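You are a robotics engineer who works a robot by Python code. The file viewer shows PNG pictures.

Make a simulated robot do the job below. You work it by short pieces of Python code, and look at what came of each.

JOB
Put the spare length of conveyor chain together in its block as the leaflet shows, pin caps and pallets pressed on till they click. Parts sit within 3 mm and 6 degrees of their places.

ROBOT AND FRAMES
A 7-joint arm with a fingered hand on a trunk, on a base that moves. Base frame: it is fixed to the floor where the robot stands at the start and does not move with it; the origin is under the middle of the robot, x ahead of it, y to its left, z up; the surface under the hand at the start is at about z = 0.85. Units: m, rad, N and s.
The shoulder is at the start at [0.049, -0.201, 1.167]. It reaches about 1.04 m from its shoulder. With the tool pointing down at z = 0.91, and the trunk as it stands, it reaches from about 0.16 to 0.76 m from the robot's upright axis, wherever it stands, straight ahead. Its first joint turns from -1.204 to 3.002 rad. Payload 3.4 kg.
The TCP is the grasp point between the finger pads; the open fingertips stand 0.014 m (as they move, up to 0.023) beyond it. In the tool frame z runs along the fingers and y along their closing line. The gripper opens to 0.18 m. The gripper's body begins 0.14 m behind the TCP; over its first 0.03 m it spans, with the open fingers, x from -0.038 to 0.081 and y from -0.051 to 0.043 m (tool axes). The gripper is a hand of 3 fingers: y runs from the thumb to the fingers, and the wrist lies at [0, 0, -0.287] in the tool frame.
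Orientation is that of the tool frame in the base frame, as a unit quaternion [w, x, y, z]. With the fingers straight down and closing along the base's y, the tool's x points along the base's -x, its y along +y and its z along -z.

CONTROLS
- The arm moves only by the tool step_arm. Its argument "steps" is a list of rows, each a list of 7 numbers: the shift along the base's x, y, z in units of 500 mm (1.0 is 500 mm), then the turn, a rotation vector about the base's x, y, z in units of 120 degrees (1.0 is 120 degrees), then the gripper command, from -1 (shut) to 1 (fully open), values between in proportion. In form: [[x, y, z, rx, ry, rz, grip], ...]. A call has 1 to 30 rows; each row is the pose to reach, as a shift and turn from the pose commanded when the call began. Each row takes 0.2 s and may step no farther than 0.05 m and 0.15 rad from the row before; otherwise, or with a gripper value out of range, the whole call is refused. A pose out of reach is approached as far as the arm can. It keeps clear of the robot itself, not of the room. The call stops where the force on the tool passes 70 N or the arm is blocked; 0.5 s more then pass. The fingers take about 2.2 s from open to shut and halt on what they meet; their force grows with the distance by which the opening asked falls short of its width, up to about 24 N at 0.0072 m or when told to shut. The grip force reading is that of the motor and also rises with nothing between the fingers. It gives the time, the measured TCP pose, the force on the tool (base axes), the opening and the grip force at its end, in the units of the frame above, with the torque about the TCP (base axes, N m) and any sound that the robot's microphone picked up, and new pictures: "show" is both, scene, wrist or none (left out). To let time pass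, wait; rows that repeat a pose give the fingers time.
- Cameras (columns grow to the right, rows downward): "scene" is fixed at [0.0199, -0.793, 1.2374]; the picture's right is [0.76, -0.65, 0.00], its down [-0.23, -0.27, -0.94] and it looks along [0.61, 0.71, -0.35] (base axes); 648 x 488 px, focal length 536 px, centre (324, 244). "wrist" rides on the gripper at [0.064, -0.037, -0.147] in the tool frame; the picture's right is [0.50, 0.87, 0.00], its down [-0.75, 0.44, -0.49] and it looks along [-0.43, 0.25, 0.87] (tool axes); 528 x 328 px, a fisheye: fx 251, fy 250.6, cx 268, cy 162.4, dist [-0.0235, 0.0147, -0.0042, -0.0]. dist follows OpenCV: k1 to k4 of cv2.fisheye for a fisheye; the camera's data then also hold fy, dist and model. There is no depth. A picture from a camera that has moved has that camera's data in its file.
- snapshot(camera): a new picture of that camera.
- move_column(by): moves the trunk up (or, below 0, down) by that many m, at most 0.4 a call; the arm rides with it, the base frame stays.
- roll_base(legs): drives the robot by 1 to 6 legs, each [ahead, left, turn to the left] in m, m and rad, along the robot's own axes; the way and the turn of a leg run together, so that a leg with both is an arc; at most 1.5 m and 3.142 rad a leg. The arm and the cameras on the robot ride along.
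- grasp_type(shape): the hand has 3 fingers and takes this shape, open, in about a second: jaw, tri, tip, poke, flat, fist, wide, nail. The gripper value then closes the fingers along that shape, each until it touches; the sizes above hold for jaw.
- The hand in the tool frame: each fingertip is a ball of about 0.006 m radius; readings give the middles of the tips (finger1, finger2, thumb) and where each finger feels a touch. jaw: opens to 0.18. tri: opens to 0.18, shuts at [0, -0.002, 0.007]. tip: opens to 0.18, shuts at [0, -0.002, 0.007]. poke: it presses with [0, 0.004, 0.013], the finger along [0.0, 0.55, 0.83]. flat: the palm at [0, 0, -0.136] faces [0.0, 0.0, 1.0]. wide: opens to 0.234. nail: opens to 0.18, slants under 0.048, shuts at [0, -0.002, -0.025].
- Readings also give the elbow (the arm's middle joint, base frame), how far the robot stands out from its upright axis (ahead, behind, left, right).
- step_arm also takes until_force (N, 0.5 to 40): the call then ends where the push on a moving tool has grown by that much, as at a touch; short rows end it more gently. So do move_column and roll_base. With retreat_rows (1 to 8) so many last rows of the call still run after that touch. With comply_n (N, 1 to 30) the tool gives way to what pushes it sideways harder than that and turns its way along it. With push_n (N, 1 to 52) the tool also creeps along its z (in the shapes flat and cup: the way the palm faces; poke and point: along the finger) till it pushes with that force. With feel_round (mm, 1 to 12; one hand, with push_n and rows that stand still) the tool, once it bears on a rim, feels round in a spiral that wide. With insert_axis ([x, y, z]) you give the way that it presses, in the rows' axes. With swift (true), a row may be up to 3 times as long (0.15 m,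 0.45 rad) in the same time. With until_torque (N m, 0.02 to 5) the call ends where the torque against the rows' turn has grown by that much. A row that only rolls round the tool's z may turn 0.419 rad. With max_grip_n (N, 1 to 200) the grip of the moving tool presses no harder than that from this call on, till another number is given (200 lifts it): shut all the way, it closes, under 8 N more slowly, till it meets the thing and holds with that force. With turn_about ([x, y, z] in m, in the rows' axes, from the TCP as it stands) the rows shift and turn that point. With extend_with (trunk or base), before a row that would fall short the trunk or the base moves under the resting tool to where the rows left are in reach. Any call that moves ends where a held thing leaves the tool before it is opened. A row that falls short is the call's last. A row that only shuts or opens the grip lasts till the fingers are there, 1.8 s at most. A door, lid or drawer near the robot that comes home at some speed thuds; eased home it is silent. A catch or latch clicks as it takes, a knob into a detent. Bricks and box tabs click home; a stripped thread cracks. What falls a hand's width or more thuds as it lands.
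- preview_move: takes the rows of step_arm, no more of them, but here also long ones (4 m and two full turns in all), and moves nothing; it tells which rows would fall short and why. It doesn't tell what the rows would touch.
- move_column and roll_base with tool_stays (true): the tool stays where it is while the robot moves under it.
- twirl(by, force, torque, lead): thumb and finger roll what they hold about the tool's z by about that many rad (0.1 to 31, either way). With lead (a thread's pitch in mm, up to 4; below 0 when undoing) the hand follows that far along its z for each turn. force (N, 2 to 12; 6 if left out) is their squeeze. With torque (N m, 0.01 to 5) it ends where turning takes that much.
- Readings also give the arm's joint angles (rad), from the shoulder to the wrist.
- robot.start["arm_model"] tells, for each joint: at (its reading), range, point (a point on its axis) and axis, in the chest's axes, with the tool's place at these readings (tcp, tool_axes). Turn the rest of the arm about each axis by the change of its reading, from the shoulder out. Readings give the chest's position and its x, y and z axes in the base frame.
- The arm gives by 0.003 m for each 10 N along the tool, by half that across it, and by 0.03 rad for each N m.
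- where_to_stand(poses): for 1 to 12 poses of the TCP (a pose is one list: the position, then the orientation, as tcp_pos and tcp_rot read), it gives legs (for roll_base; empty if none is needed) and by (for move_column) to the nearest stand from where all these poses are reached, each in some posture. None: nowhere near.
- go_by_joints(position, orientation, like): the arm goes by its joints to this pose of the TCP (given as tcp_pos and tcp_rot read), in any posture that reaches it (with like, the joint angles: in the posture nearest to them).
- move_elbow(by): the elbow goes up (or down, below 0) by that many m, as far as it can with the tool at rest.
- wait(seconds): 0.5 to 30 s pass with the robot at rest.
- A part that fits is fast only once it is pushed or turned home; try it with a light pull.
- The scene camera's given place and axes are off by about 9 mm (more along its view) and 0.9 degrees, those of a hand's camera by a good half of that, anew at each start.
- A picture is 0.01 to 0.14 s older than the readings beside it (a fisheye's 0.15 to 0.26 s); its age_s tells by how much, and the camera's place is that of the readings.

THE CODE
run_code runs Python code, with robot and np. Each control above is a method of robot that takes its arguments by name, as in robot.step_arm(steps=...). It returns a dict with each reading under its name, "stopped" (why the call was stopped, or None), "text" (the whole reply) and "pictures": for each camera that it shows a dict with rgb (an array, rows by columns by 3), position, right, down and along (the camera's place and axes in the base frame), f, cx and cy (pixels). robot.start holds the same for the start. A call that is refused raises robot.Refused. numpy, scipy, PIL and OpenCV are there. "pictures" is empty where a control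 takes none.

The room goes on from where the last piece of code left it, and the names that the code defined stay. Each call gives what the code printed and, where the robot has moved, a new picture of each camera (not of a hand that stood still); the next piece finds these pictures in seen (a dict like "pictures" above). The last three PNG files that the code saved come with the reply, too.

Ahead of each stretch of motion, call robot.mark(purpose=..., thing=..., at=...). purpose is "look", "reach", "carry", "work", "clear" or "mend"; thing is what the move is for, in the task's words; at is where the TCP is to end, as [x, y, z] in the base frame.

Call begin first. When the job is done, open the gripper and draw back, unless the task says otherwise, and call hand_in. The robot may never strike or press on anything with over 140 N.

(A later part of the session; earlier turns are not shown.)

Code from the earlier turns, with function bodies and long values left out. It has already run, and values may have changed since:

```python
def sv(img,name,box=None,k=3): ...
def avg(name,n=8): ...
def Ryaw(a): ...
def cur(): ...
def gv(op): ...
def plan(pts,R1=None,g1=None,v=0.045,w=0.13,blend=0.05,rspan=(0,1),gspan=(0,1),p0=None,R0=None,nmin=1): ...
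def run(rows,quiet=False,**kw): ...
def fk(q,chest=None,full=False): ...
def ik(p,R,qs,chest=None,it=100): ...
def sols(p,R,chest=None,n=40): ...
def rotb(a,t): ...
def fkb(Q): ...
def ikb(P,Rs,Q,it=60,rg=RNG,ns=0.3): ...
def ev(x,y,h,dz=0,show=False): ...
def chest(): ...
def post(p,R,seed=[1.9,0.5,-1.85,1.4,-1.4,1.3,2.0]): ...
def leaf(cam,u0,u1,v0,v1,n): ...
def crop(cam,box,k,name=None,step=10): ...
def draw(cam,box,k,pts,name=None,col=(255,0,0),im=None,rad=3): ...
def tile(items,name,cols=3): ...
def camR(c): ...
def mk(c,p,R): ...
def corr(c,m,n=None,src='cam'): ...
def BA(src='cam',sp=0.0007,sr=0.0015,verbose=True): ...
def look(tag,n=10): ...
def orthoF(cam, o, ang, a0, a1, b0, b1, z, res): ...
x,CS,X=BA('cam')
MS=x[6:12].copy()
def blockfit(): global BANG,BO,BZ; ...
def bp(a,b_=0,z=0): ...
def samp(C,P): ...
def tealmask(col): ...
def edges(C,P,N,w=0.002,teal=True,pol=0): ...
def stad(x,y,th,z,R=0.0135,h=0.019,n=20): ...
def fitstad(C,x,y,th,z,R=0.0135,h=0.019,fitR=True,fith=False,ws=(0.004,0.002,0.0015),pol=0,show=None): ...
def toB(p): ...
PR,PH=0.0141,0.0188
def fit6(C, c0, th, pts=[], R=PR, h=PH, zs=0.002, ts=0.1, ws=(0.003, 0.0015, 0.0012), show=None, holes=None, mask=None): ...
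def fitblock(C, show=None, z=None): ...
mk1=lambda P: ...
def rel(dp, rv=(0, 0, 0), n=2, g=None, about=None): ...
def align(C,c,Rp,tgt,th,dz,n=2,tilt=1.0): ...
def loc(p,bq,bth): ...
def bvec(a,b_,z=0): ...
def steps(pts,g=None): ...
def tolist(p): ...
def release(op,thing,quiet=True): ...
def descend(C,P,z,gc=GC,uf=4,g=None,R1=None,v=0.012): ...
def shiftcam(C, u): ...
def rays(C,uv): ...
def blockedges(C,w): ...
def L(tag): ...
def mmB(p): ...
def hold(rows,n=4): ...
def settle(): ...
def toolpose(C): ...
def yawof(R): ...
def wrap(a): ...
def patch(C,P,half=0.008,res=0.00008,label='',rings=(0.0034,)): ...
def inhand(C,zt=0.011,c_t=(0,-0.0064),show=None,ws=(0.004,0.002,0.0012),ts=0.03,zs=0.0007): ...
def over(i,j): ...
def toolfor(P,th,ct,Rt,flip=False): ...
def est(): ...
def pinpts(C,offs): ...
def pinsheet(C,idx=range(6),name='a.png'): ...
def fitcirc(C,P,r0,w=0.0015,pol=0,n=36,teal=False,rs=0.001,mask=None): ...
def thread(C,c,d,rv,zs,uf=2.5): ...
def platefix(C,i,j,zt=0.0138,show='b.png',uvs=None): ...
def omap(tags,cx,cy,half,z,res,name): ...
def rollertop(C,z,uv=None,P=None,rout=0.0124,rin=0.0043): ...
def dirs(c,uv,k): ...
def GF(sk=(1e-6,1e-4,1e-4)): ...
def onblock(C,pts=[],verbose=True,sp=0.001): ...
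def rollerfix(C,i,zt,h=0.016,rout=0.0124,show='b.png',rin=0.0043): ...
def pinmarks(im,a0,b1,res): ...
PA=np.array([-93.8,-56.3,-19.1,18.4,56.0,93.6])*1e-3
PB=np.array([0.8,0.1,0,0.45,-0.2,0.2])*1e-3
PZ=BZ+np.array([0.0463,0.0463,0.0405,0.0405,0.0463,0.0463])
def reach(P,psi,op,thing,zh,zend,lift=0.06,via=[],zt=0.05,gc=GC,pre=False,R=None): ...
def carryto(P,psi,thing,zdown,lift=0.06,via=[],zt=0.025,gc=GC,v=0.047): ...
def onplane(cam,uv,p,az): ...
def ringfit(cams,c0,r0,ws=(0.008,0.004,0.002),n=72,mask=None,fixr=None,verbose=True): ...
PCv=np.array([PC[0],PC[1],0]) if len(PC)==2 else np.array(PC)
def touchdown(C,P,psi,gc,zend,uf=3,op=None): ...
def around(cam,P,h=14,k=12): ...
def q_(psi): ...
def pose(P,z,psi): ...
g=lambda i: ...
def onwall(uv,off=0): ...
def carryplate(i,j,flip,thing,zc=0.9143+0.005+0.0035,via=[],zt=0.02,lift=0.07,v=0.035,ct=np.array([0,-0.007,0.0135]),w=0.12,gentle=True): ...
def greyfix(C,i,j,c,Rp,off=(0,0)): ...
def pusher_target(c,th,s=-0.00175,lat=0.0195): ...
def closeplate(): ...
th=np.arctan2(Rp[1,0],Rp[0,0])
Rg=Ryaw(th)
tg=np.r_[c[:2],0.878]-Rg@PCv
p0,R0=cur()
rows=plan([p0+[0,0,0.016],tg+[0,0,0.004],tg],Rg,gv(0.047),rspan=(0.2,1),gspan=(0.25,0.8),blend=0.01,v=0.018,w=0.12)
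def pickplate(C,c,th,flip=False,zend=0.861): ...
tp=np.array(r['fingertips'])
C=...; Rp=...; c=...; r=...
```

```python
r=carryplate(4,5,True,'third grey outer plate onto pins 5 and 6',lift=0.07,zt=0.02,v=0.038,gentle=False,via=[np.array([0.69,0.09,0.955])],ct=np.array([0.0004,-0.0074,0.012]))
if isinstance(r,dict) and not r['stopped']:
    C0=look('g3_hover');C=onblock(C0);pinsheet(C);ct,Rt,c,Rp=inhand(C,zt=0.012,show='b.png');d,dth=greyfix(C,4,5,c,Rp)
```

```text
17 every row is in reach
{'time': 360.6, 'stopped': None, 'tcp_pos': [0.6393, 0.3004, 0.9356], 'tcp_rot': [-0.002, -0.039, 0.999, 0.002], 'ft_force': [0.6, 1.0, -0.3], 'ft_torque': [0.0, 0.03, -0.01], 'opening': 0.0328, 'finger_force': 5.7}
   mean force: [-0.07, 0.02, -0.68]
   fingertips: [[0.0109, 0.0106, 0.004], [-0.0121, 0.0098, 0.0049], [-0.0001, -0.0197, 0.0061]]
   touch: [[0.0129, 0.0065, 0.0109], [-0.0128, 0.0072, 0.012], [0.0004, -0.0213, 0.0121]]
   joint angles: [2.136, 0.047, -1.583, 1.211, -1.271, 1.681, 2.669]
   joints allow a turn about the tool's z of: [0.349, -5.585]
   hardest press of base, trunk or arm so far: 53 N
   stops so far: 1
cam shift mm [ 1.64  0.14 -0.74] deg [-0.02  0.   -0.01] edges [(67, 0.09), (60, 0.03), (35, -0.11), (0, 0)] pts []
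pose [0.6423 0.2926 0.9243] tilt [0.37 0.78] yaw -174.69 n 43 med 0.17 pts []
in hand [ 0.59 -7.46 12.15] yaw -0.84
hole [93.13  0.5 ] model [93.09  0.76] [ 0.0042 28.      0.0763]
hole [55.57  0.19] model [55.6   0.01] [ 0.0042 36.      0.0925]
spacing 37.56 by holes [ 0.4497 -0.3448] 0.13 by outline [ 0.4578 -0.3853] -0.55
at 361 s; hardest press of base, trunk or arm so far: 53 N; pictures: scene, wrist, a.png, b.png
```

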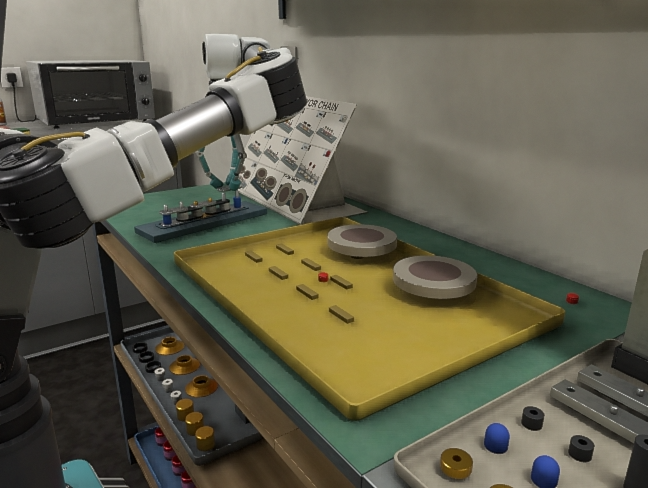

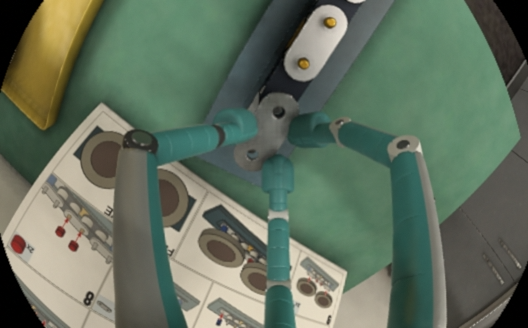

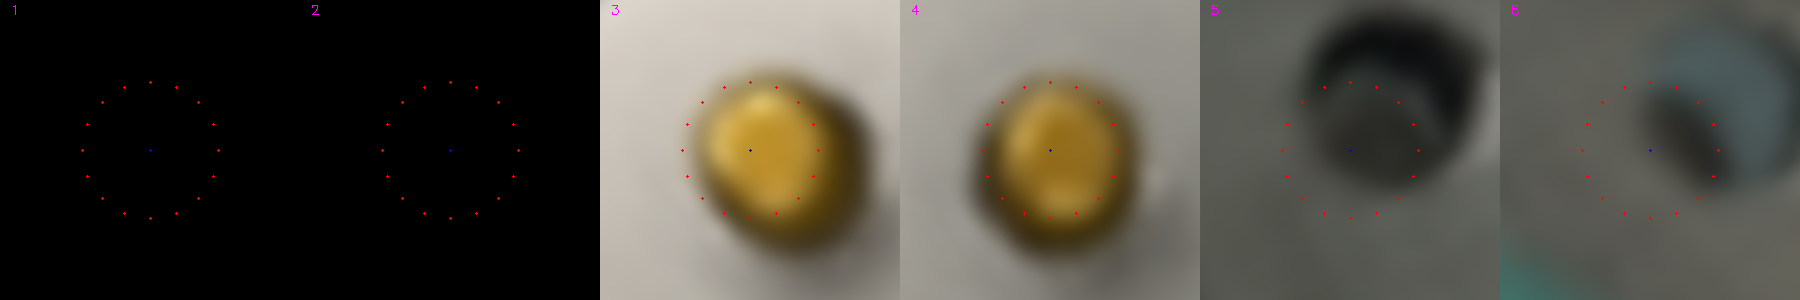

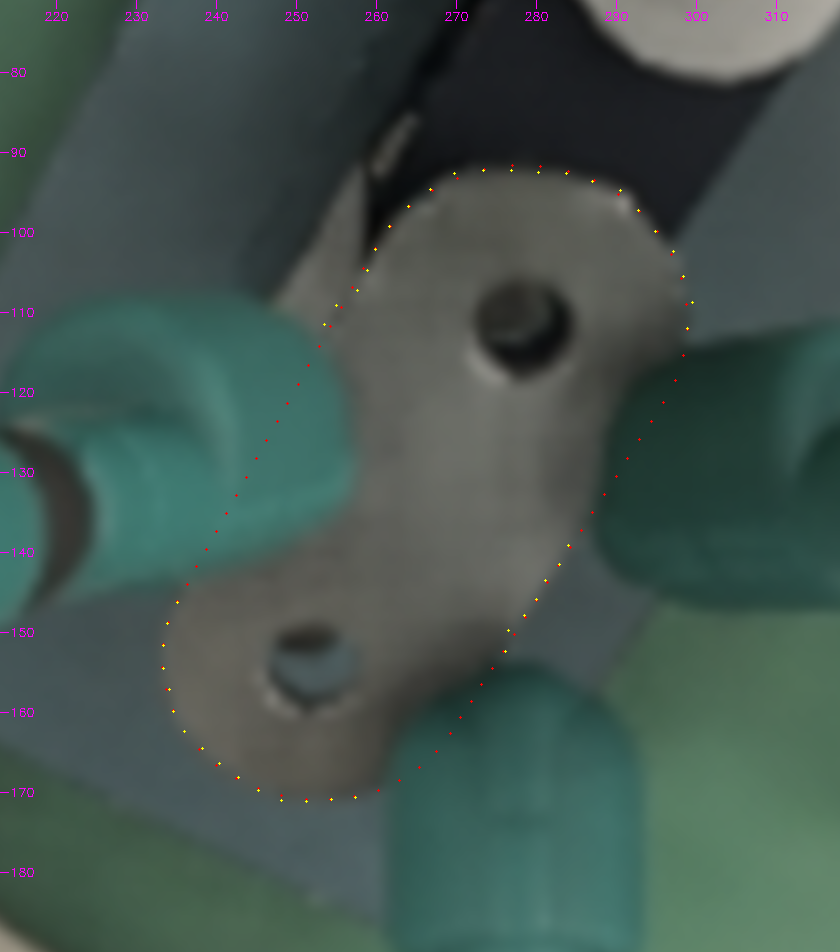

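```python
r=thread(C,c,d+bvec(0.0006,0.0003),[0,0,dth],[1.5,4,6.5,9,12,16,20,23.5,26,27.5],uf=2.5)
C0=look('g3_down');sv(C0['rgb'],'a.png',box=(200,70,350,200),k=6)
```

```text
{'time': 363.3, 'stopped': "stopped in row 10: the force on the tool changed by as much as was asked; the commanded pose now lies on the row's line, as far along as the tool got", 'tcp_pos': [0.642, 0.2987, 0.9113], 'tcp_rot': [-0.002, -0.039, 0.999, 0.002], 'ft_force': [-0.1, 0.2, 0.4], 'ft_torque': [-0.03, 0.0, -0.03], 'opening': 0.0326, 'finger_force': 6.3}
   fingertips: [[0.0109, 0.0106, 0.004], [-0.0112, 0.0102, 0.0045], [-0.0001, -0.0197, 0.0061]]
   touch: [[0.0129, 0.0075, 0.0112], [-0.0124, 0.0074, 0.0106], [0.0006, -0.0206, 0.0118]]
   joint angles: [2.105, 0.054, -1.6, 1.234, -1.293, 1.649, 2.677]
   joints allow a turn about the tool's z of: [0.349, -5.585]
   hardest press of base, trunk or arm so far: 53 N
   stops so far: 1
   stopped in row 10: the force on the tool changed by as much as was asked; the commanded pose now lies on the row's line, as far along as the tool got
at 363 s; hardest press of base, trunk or arm so far: 53 N; pictures: scene, wrist, a.png
```

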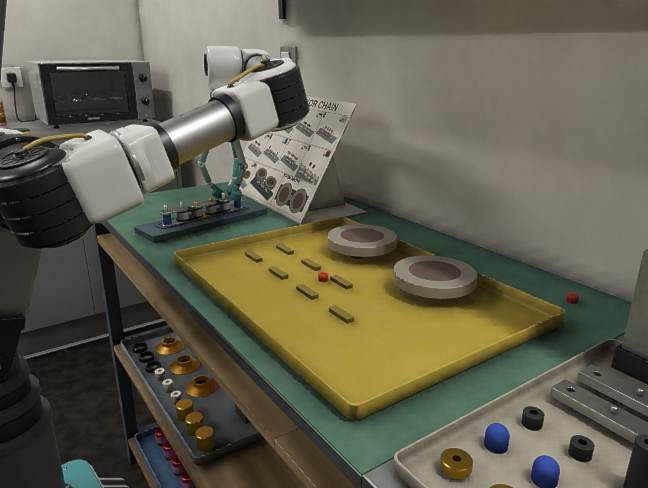

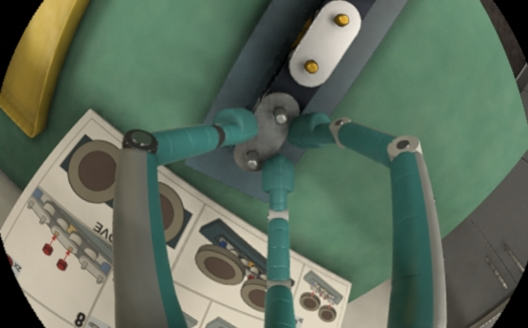

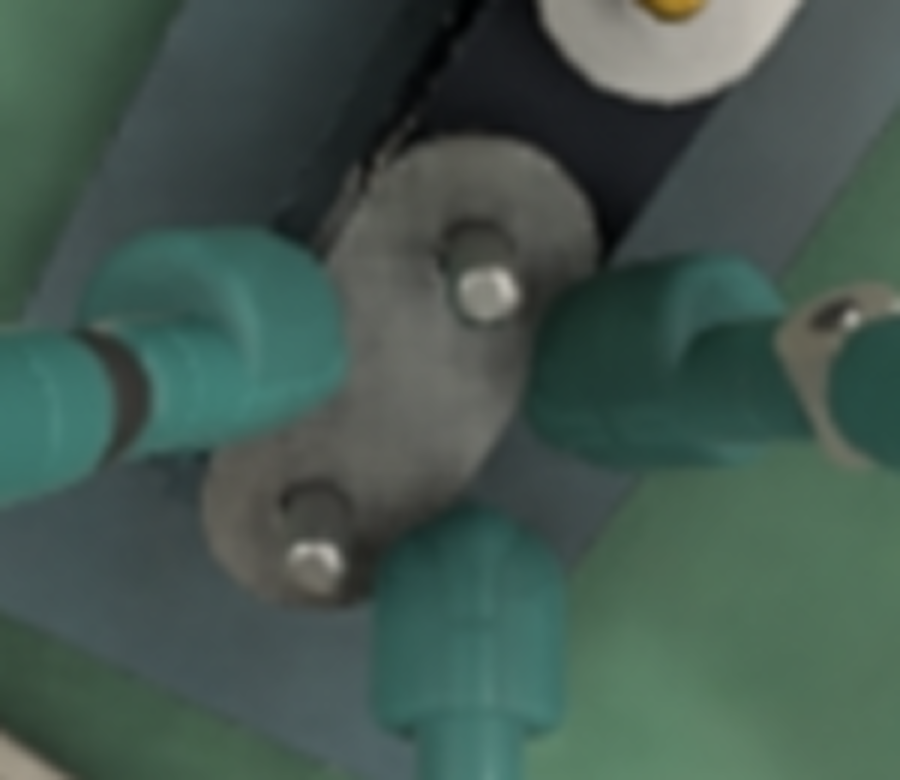

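```python
omap(['S1_pre','B_pre','k4_pre2'],0.575,-0.14,0.06,0.859,0.0002,'a.png')
C=L('g3_hover');sv(C['rgb'][::-1,::-1].copy(),'b.png',box=(160,0,528,200),k=4)
sv(L('leaflet')['rgb'],'c.png',k=3)
```

```text
at 363 s; hardest press of base, trunk or arm so far: 53 N; pictures: a.png, b.png, c.png
```

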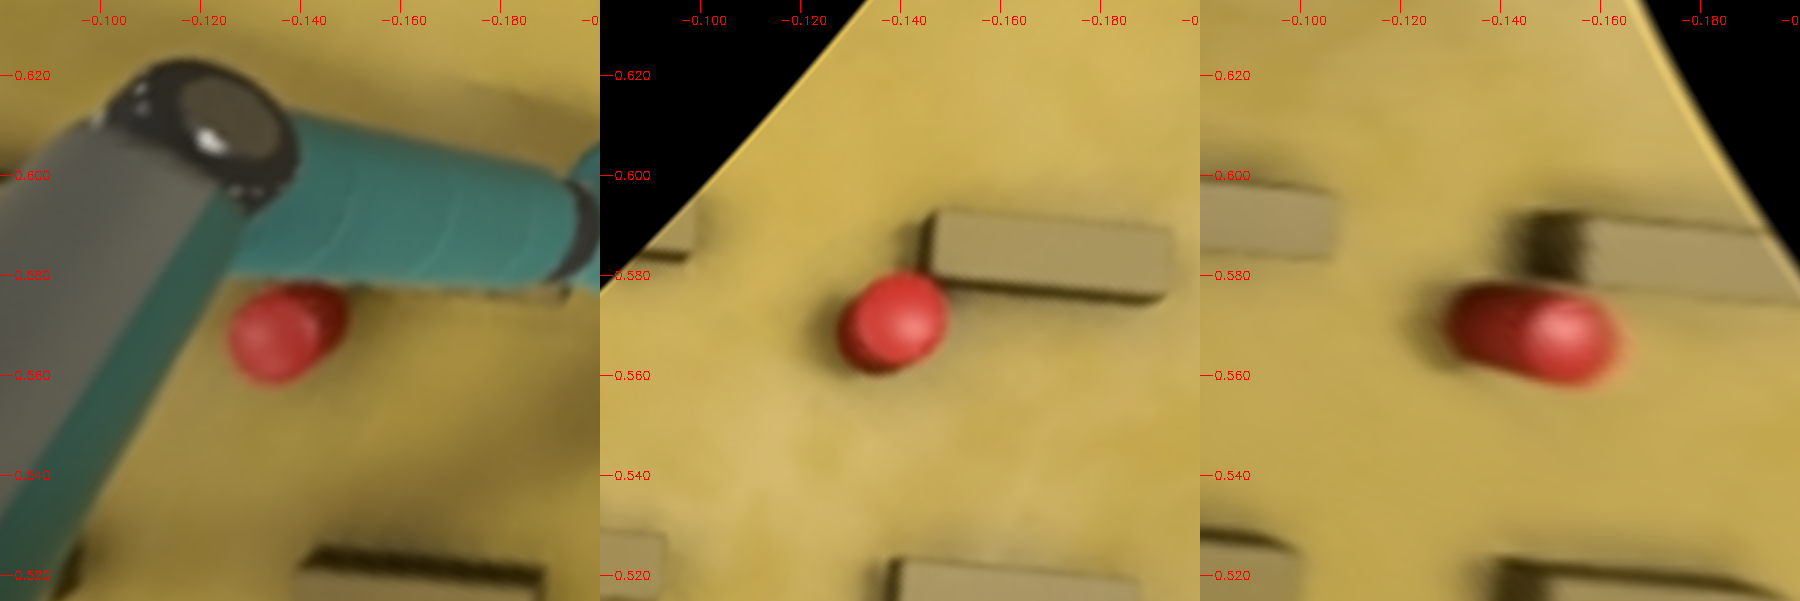

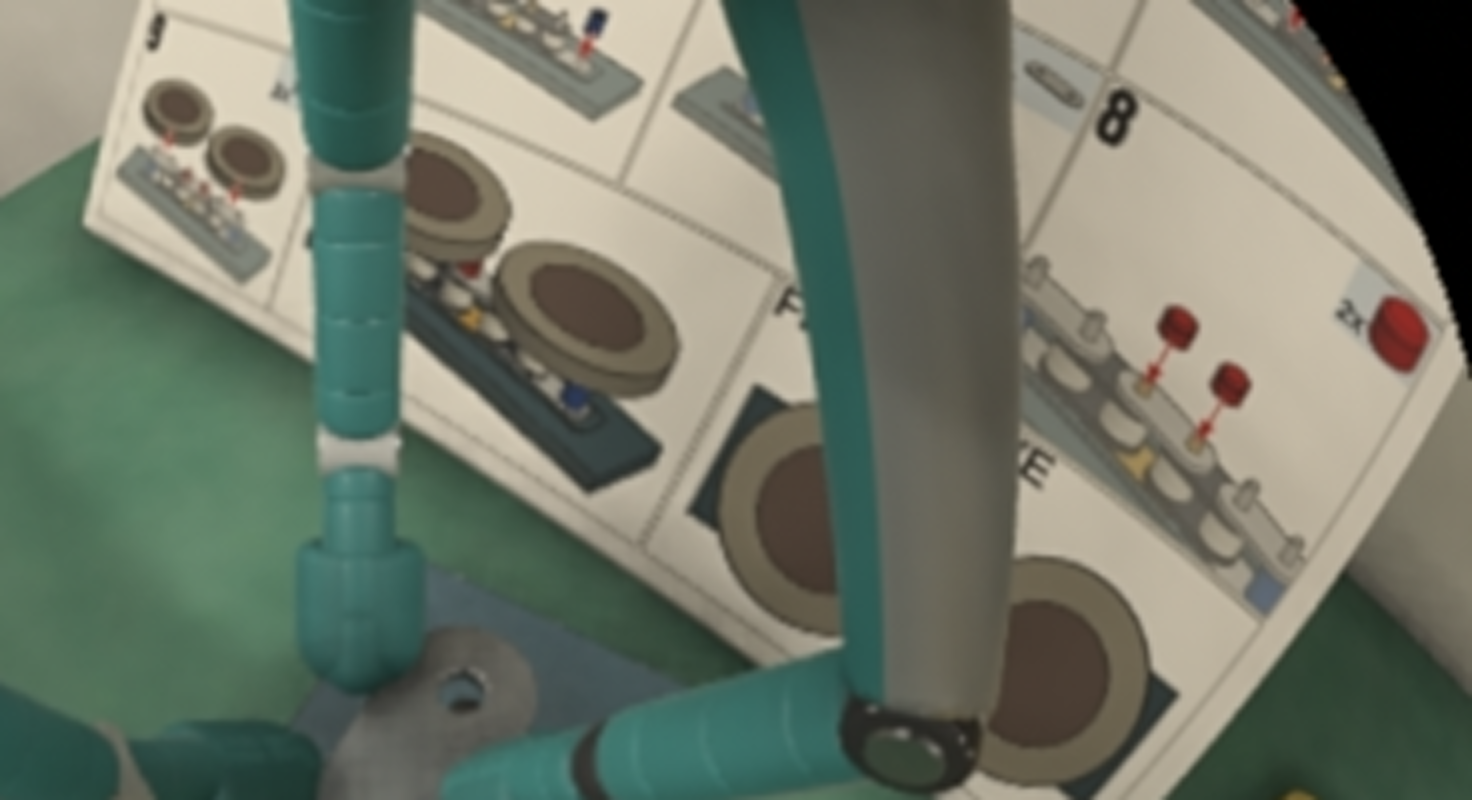

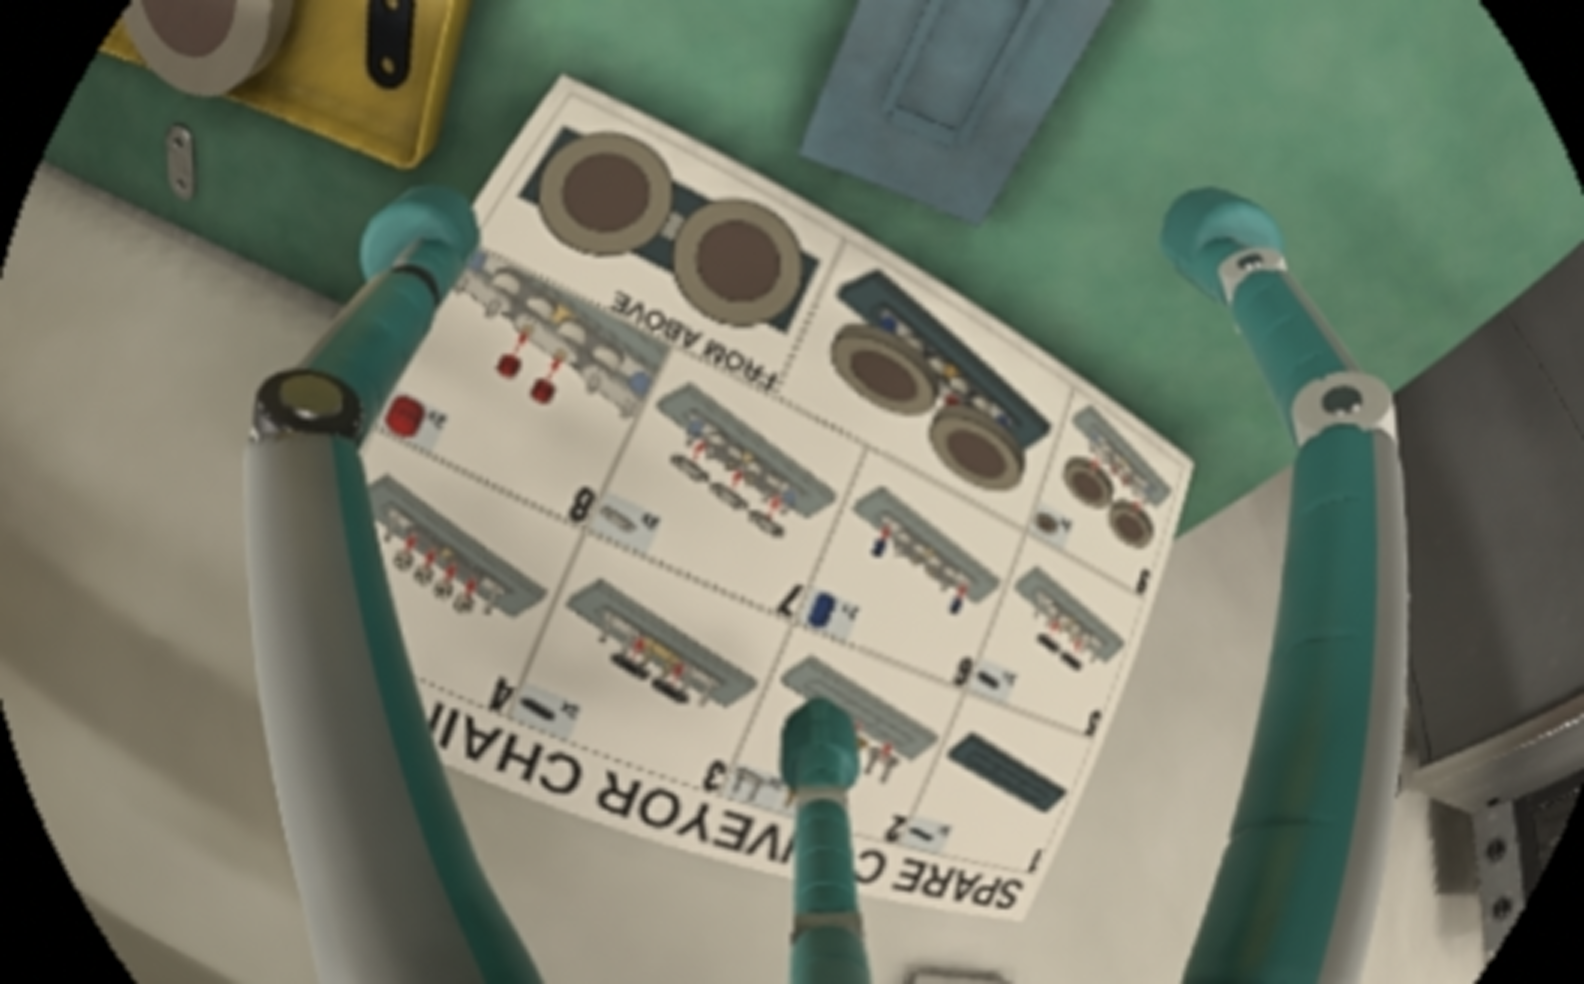

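```python
r=release(0.044,'third grey outer plate')
r=reach(X['C1'],np.radians(110),0.027,'first red cap',0.888,0.869,lift=0.05,zt=0.05,gc=np.array([0.0002,0.0002,0]))
def capfit(C,P,r0=0.009,w=0.0015,mask=None,rs=0.0005):
    return fitcirc(C,P,r0,w=w,mask=mask,rs=rs)
if isinstance(r,dict):
    C=look('C1_pre');sv(C['rgb'],'a.png',k=2.5)
    a=np.linspace(0,2*np.pi,25)[:-1];N=np.c_[np.cos(a),np.sin(a),0*a]
    draw(C,(245,105,305,165),14,np.r_[X['C1']+0.009*N,X['C1']+0.009*N-[0,0,0.011]],'b.png',rad=1,col=(0,255,255))
```

```text
17 every row is in reach
{'time': 368.6, 'stopped': None, 'tcp_pos': [0.5716, -0.1368, 0.8862], 'tcp_rot': [-0.002, 0.818, -0.575, 0.0], 'ft_force': [0.0, -0.4, 0.5], 'ft_torque': [0.03, -0.03, 0.0], 'opening': 0.0256, 'finger_force': 0.1}
   mean force: [0.01, 0.0, 0.08]
   fingertips: [[0.0178, 0.0098, 0.0081], [-0.0171, 0.0095, 0.0077], [-0.0002, -0.0199, 0.0067]]
   joint angles: [2.009, 1.176, -1.466, 1.918, -1.412, 1.803, 0.415]
   joints allow a turn about the tool's z of: [2.618, -3.316]
   hardest press of base, trunk or arm so far: 53 N
   stops so far: 1
at 369 s; hardest press of base, trunk or arm so far: 53 N; pictures: scene, wrist, a.png, b.png
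```

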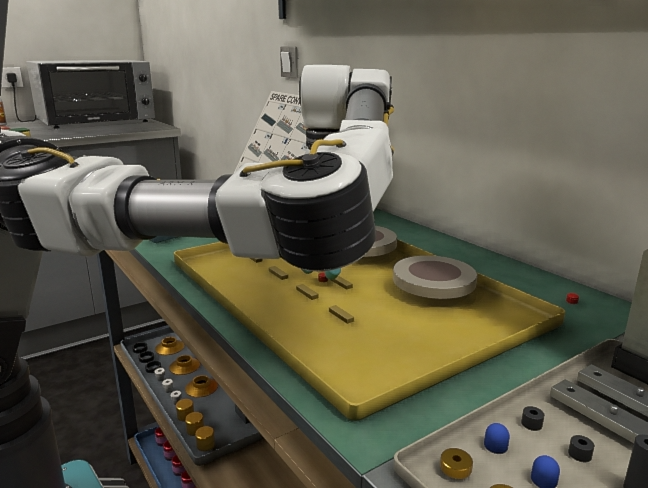

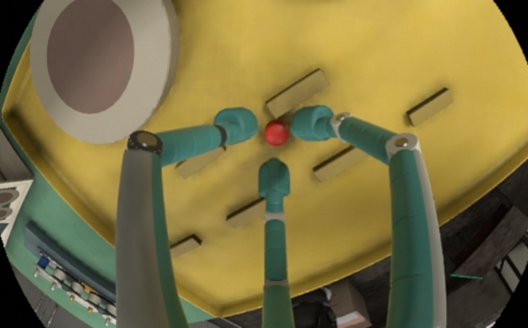

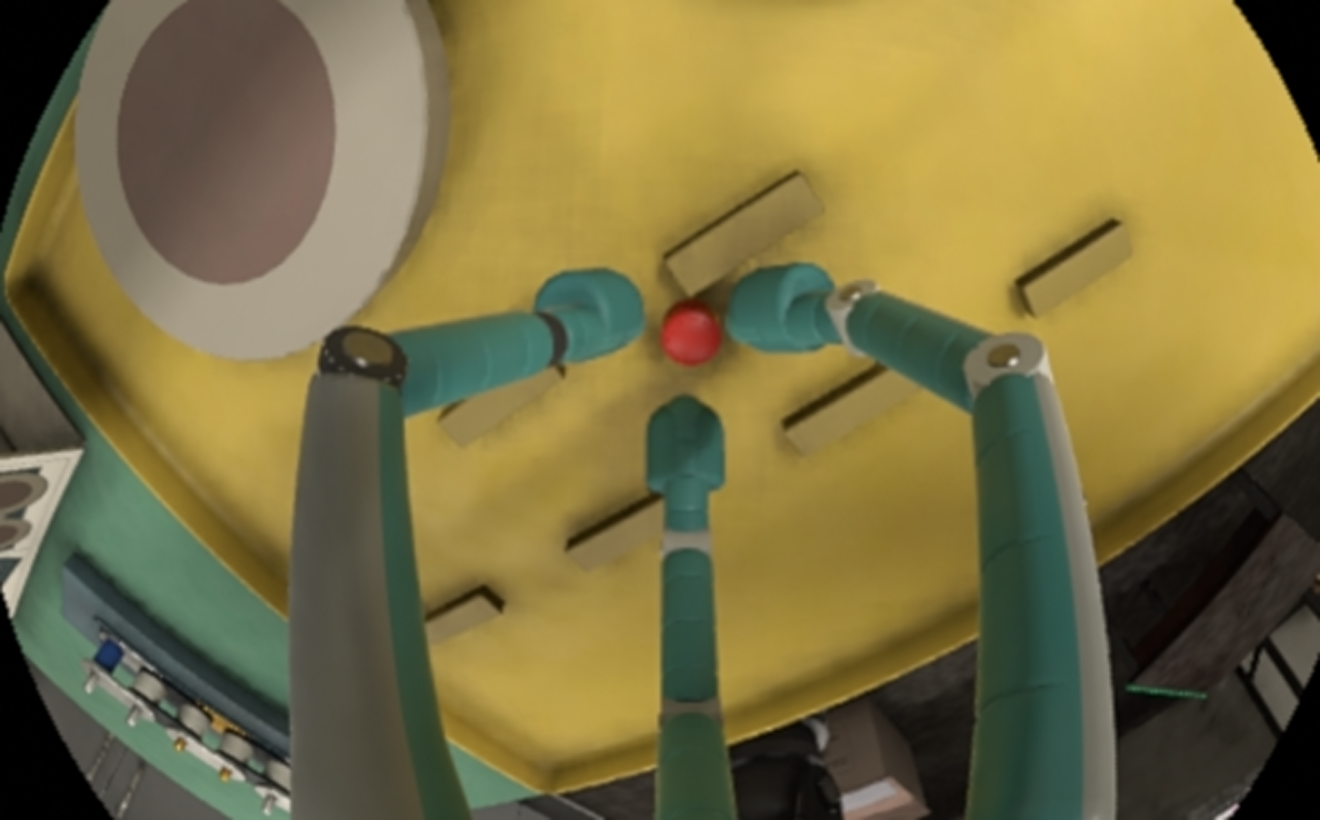

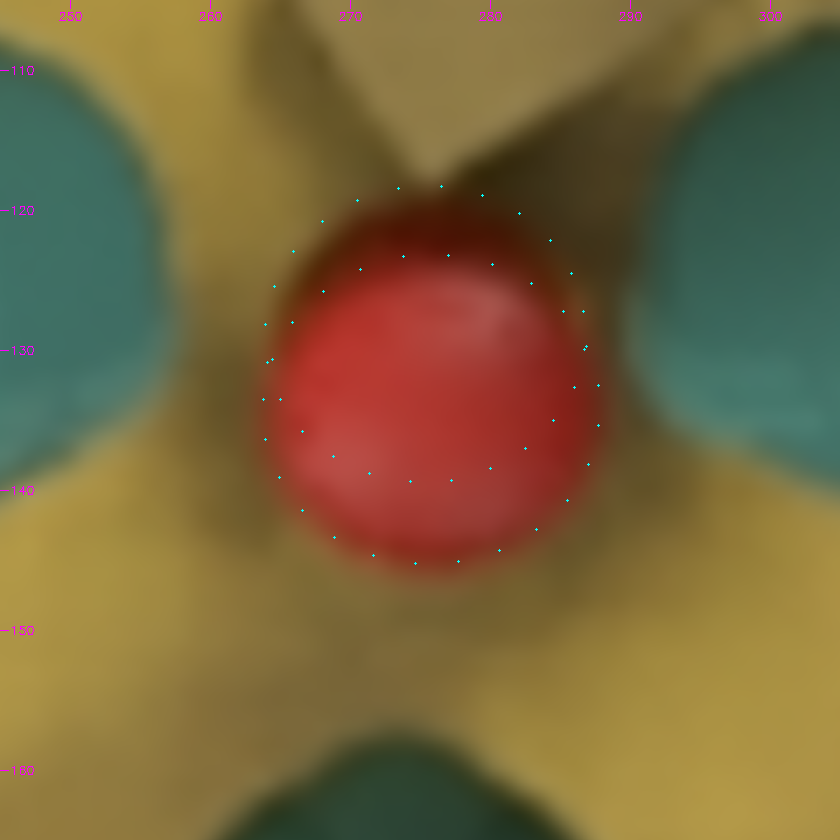

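```python
Pc=X['C1']+[-0.0003,0.0001,0]
r=touchdown(C,Pc,np.radians(110),np.array([0.0002,0.0002,0]),0.866,uf=2.5)
if r['tcp_pos'][2]<0.8705:
    r=run([[0,0,0,0,0,0,-1]]*2,max_grip_n=8)
    C=look('C1_grip');p,R=toolpose(C);print(p)
    sv(C['rgb'],'a.png',box=(200,70,350,200),k=6)
```

```text
lateral mm [-1.84 -0.82  0.  ] turn [-0.11 -0.07  0.1 ] z 0.8874679991630006
{'time': 370.4, 'stopped': "stopped in row 5: the force on the tool changed by as much as was asked; the commanded pose now lies on the row's line, as far along as the tool got", 'tcp_pos': [0.5683, -0.1392, 0.8687], 'tcp_rot': [-0.002, 0.818, -0.575, 0.0], 'ft_force': [-0.9, 1.1, 1.1], 'ft_torque': [-0.02, -0.01, 0.0], 'opening': 0.026, 'finger_force': 0.0}
   fingertips: [[0.0168, 0.0095, 0.0071], [-0.0171, 0.0095, 0.0077], [-0.0002, -0.0199, 0.0067]]
   touch: [[0.0177, 0.0101, 0.0151], [-0.0172, 0.011, 0.0155], -]
   joint angles: [1.99, 1.194, -1.496, 1.937, -1.431, 1.765, 0.41]
   joints allow a turn about the tool's z of: [2.618, -3.316]
   hardest press of base, trunk or arm so far: 53 N
   stops so far: 1
   stopped in row 5: the force on the tool changed by as much as was asked; the commanded pose now lies on the row's line, as far along as the tool got
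{'time': 371.9, 'stopped': None, 'tcp_pos': [0.5688, -0.1379, 0.868], 'tcp_rot': [-0.002, 0.818, -0.575, 0.0], 'ft_force': [-0.4, -0.3, -0.4], 'ft_torque': [-0.01, -0.02, 0.0], 'opening': 0.0149, 'finger_force': 8.1}
   mean force: [-0.05, -0.21, 0.89]
   fingertips: [[0.0112, 0.0063, 0.0071], [-0.0119, 0.0059, 0.0073], [0.0, -0.0128, 0.006]]
   touch: [[0.0073, 0.0047, 0.0069], [-0.0084, 0.0051, 0.0058], [-0.0005, -0.0078, 0.0057]]
   joint angles: [1.988, 1.192, -1.494, 1.939, -1.431, 1.765, 0.414]
   joints allow a turn about the tool's z of: [2.618, -3.316]
   hardest press of base, trunk or arm so far: 53 N
   stops so far: 1
[ 0.569  -0.1378  0.8698]
at 372 s; hardest press of base, trunk or arm so far: 53 N; pictures: scene, wrist, a.png
```

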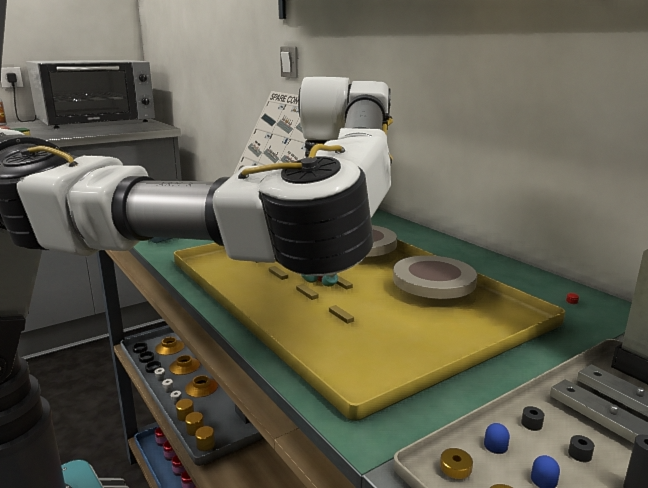

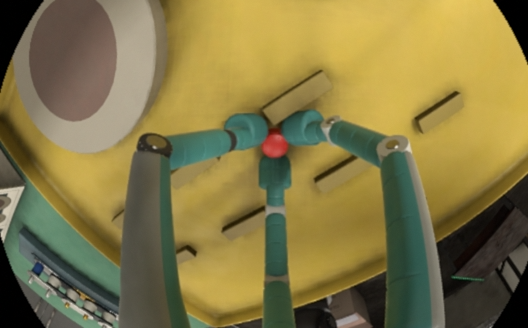

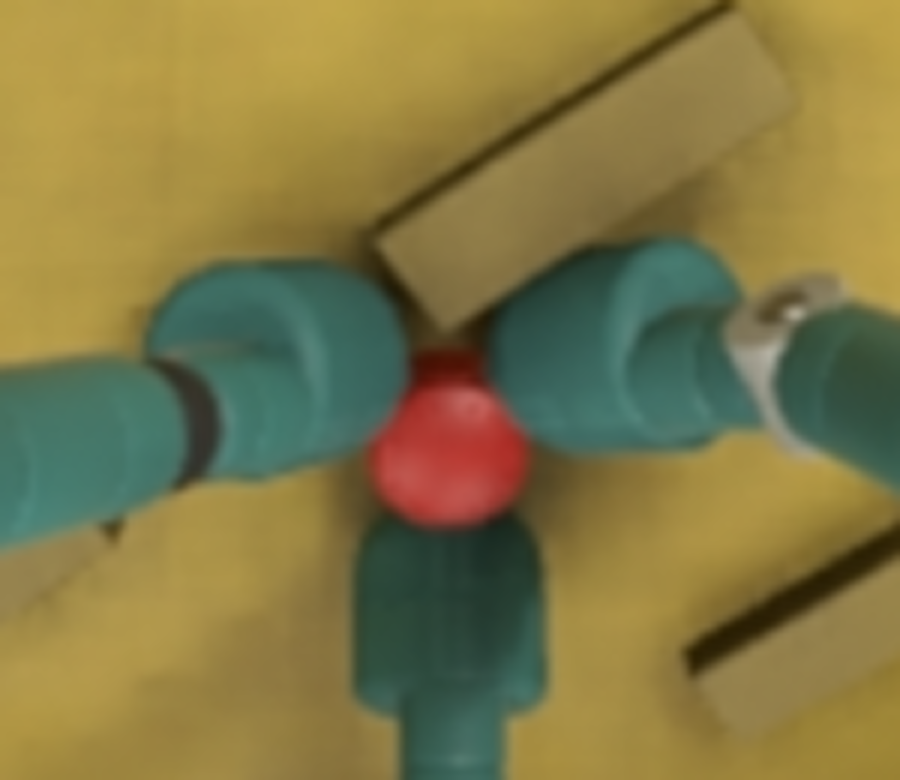

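```python
def capfix(C,i,zt=0.0042,h=0.0105,R0=0.009):
    p,R=toolpose(C);P=p+R@np.array([0.0002,0.0005,zt]);tocam=C['position']-P;tocam[2]=0;tocam/=np.linalg.norm(tocam)
    Cr=dict(C);f=C['f32'] if 'f32' in C else C['rgb'].astype(np.float32)
    red=np.clip((f[...,0]-0.5*(f[...,1]+f[...,2]))/(f[...,0]+8)*255,0,255);Cr['f32']=np.repeat(red[...,None],3,2);Cr['rgb']=Cr['f32'].astype(np.uint8)
    o=fitcirc(Cr,P,R0,w=0.0014,mask=lambda N:(N@tocam)<0.25,rs=0.0002,n=72);top=o[0]
    print('cap',mmB(top),np.round(o[1:],4),'pin',PA[i]*1e3,PB[i]*1e3,'top z',top[2],'gap',top[2]-h-PZ[i],'in hand',(R.T@(top-p)*1e3).round(1))
    a=np.linspace(0,2*np.pi,25)[:-1];N=np.c_[np.cos(a),np.sin(a),0*a];box=(240,100,310,170)
    im=draw(C,box,12,top+o[1]*N,rad=1,col=(0,255,0));draw(C,box,12,top-[0,0,h]+o[1]*N,im=im,col=(255,255,0),rad=1)
    draw(C,box,12,np.concatenate([bp(PA[i],PB[i],z)+0.0035*N[::2] for z in (PZ[i],0.898)]),'b.png',im=im,col=(0,255,255),rad=1)
    return top
r=carryto(bp(PA[2],PB[2],PZ[2]+0.004+0.0147),np.radians(124),'first red cap onto brass pin 3',0.913,lift=0.075,zt=0.025,gc=np.array([0.0002,0.0005,0]),v=0.04)
C0=look('C1_hover');C=onblock(C0);pinsheet(C);top=capfix(C,2)
```

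```text
15 every row is in reach
{'time': 375.9, 'stopped': None, 'tcp_pos': [0.5501, 0.2859, 0.9261], 'tcp_rot': [-0.002, 0.883, -0.469, 0.003], 'ft_force': [0.4, -0.4, -1.2], 'ft_torque': [0.01, -0.01, 0.0], 'opening': 0.0149, 'finger_force': 7.8}
   mean force: [0.14, -0.26, -0.2]
   fingertips: [[0.0105, 0.0071, 0.0073], [-0.0104, 0.0061, 0.0069], [0.0, -0.0128, 0.006]]
   touch: [[0.0073, 0.0055, 0.0061], [-0.0081, 0.005, 0.0065], [-0.0017, -0.0082, 0.0056]]
   joint angles: [2.105, 0.117, -1.482, 1.552, -1.302, 1.693, 0.864]
   joints allow a turn about the tool's z of: [2.793, -3.84]
   hardest press of base, trunk or arm so far: 53 N
   stops so far: 1
cam shift mm [-0.36  0.08 -0.31] deg [-0.04 -0.    0.01] edges [(92, 0.03), (85, -0.01), (0, 0), (37, -0.05)] pts []
cap [-19.91   1.48] [ 0.0097 42.      0.2993] pin -19.1 0.0 top z 0.9238933767608962 gap 0.005073492195550866 in hand [-0.7  1.   4.2]
at 376 s; hardest press of base, trunk or arm so far: 53 N; pictures: scene, wrist, a.png, b.png
```

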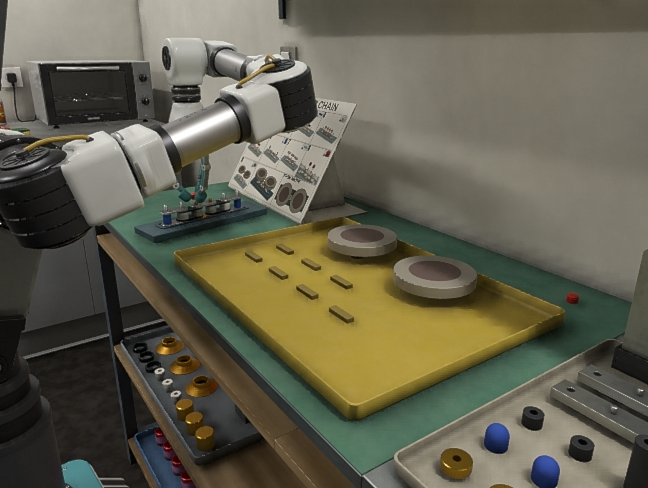

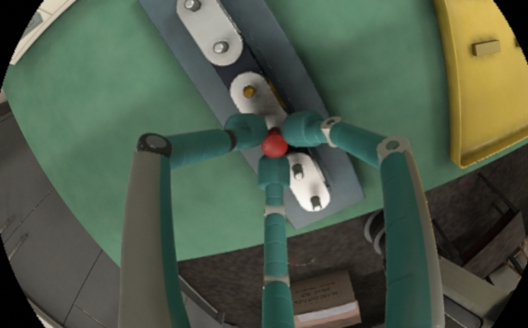

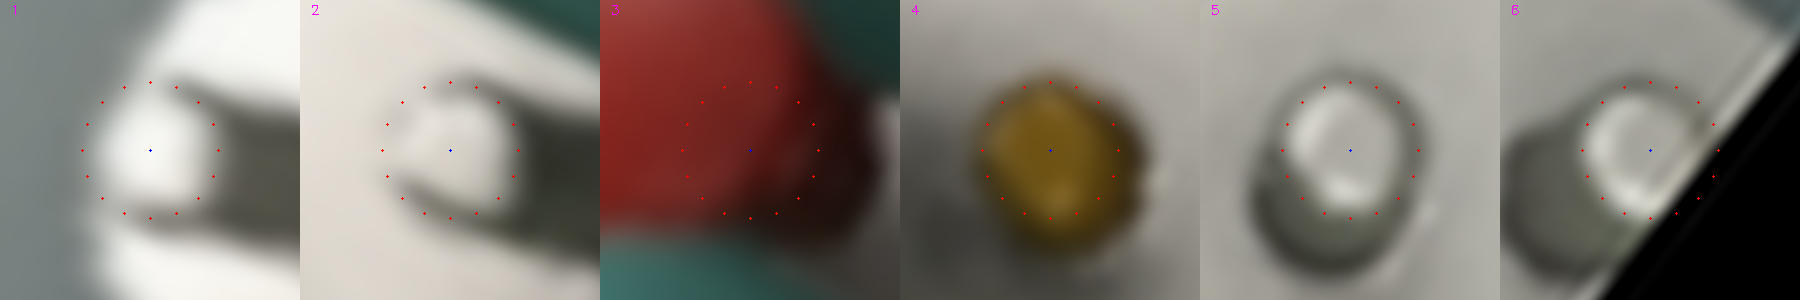

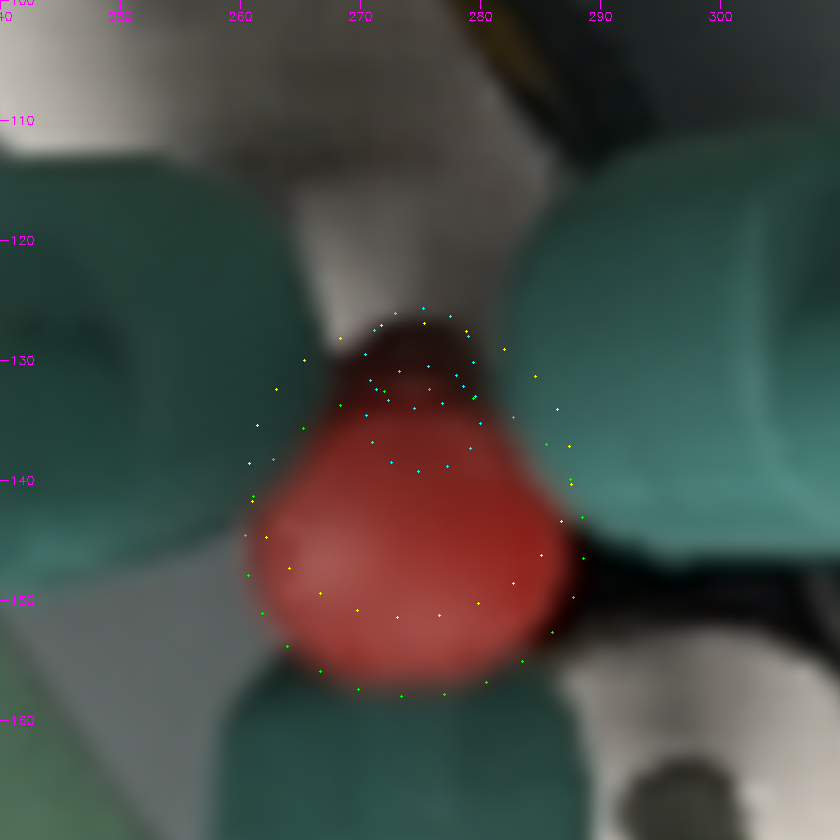

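```python
r=thread(C,top,bvec(0.0005,-0.0016),[0,0,0],[1.5,3.5,5.5,8,11,14,16.5],uf=4)
print(r['text'][-300:])
C0=look('C1_low');C=onblock(C0);top=capfix(C,2)
```

```text
{'time': 378.1, 'stopped': "stopped in row 7: the force on the tool changed by as much as was asked; the commanded pose now lies on the row's line, as far along as the tool got", 'tcp_pos': [0.5506, 0.2841, 0.9131], 'tcp_rot': [-0.002, 0.883, -0.469, 0.003], 'ft_force': [1.1, 0.3, 0.1], 'ft_torque': [-0.02, 0.02, 0.0], 'opening': 0.0114, 'finger_force': 7.8}
   fingertips: [[0.0067, 0.0009, 0.005], [-0.0098, 0.0067, 0.0058], [0.0, -0.0085, 0.0057]]
   touch: [[0.006, 0.0004, 0.0048], [-0.0076, 0.0064, 0.0059], [-0.0006, -0.0085, 0.0061]]
   joint angles: [2.086, 0.126, -1.494, 1.567, -1.319, 1.679, 0.867]
   joints allow a turn about the tool's z of: [2.793, -3.84]
   hardest press of base, trunk or arm so far: 53 N
   stops so far: 1
   stopped in row 7: the force on the tool changed by as much as was asked; the commanded pose now lies on the row's line, as far along as the tool got
st axes: [[0.9678, -0.002, -0.2519], [0.0025, 1.0, 0.0016], [0.2519, -0.0022, 0.9678]]
hardest press of base, trunk or arm so far: 53 N
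stops so far: 1
stopped in row 7: the force on the tool changed by as much as was asked; the commanded pose now lies on the row's line, as far along as the tool got
cam shift mm [-0.71 -0.49 -1.22] deg [-0.06 -0.    0.01] edges [(104, 0.05), (83, 0.08), (0, 0), (38, -0.01)] pts []
cap [-20.02   0.41] [ 0.0089 42.      0.2094] pin -19.1 0.0 top z 0.9110822439253526 gap -0.0077376406399927156 in hand [-3.3  1.5  4.2]
at 378 s; hardest press of base, trunk or arm so far: 53 N; pictures: scene, wrist, b.png
```

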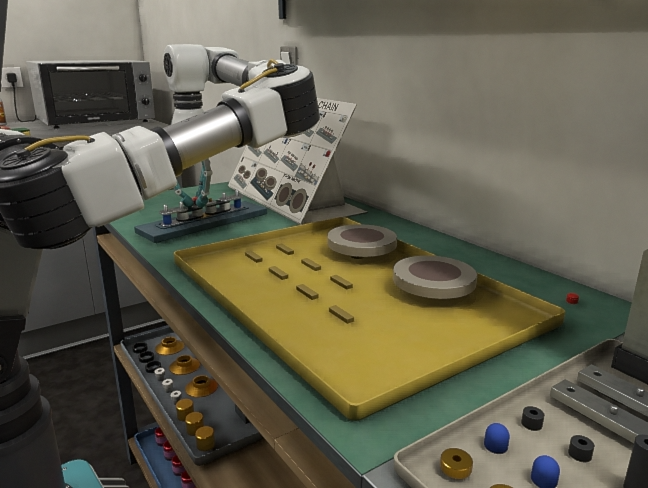

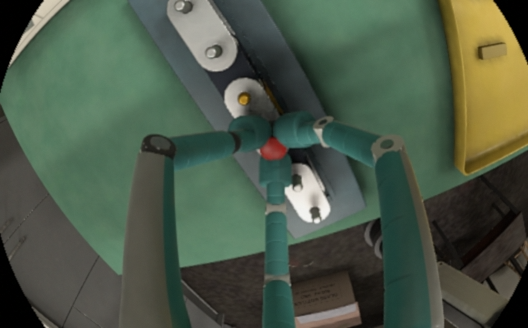

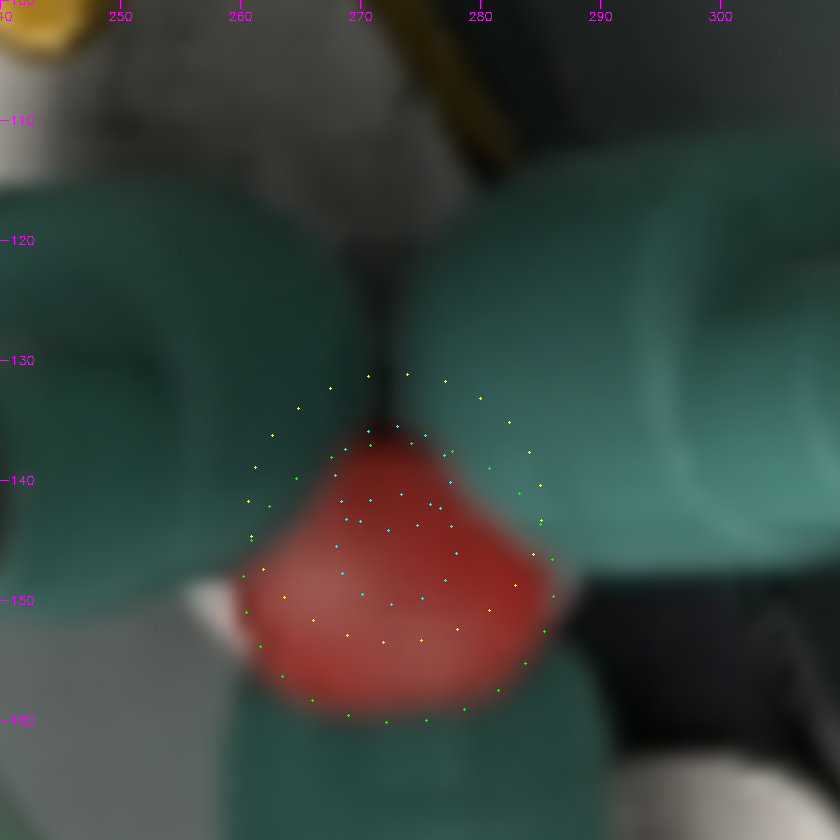

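```python
print(r['text'])
S=corr(avg('scene',16),MS)
im=draw(S,(160,175,250,235),16,[bp(PA[i],PB[i],z) for i in range(6) for z in (PZ[i],0.898)],'a.png',rad=1,col=(0,255,255))
tile([(L(t),(240,110,310,180),9) for t in ['C1_hover','C1_low']],'b.png',2)
```

```text
time: 378.1
tcp_pos: [0.5506, 0.2841, 0.9131]
tcp_rot: [-0.002, 0.883, -0.469, 0.003]
ft_force: [1.1, 0.3, 0.1]
ft_torque: [-0.02, 0.02, 0.0]
opening: 0.0114
finger_force: 7.8
shape: tip
fingertips: [[0.0067, 0.0009, 0.005], [-0.0098, 0.0067, 0.0058], [0.0, -0.0085, 0.0057]]
touch: [[0.006, 0.0004, 0.0048], [-0.0076, 0.0064, 0.0059], [-0.0006, -0.0085, 0.0061]]
joint angles: [2.086, 0.126, -1.494, 1.567, -1.319, 1.679, 0.867]
elbow: [0.5416, -0.0702, 1.1566]
joints allow a turn about the tool's z of: [2.793, -3.84]
trunk travel left (down, up): [-0.165, 0.378]
robot x, y, heading: [0.0742, 0.1507, -0.002]
stands out: [0.581, 0.279, 0.268, 0.281]
chest position: [0.1544, 0.1475, 1.0586]
chest axes: [[0.9678, -0.002, -0.2519], [0.0025, 1.0, 0.0016], [0.2519, -0.0022, 0.9678]]
hardest press of base, trunk or arm so far: 53 N
stops so far: 1
stopped in row 7: the force on the tool changed by as much as was asked; the commanded pose now lies on the row's line, as far along as the tool got
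at 378 s; hardest press of base, trunk or arm so far: 53 N; pictures: a.png, b.png
```

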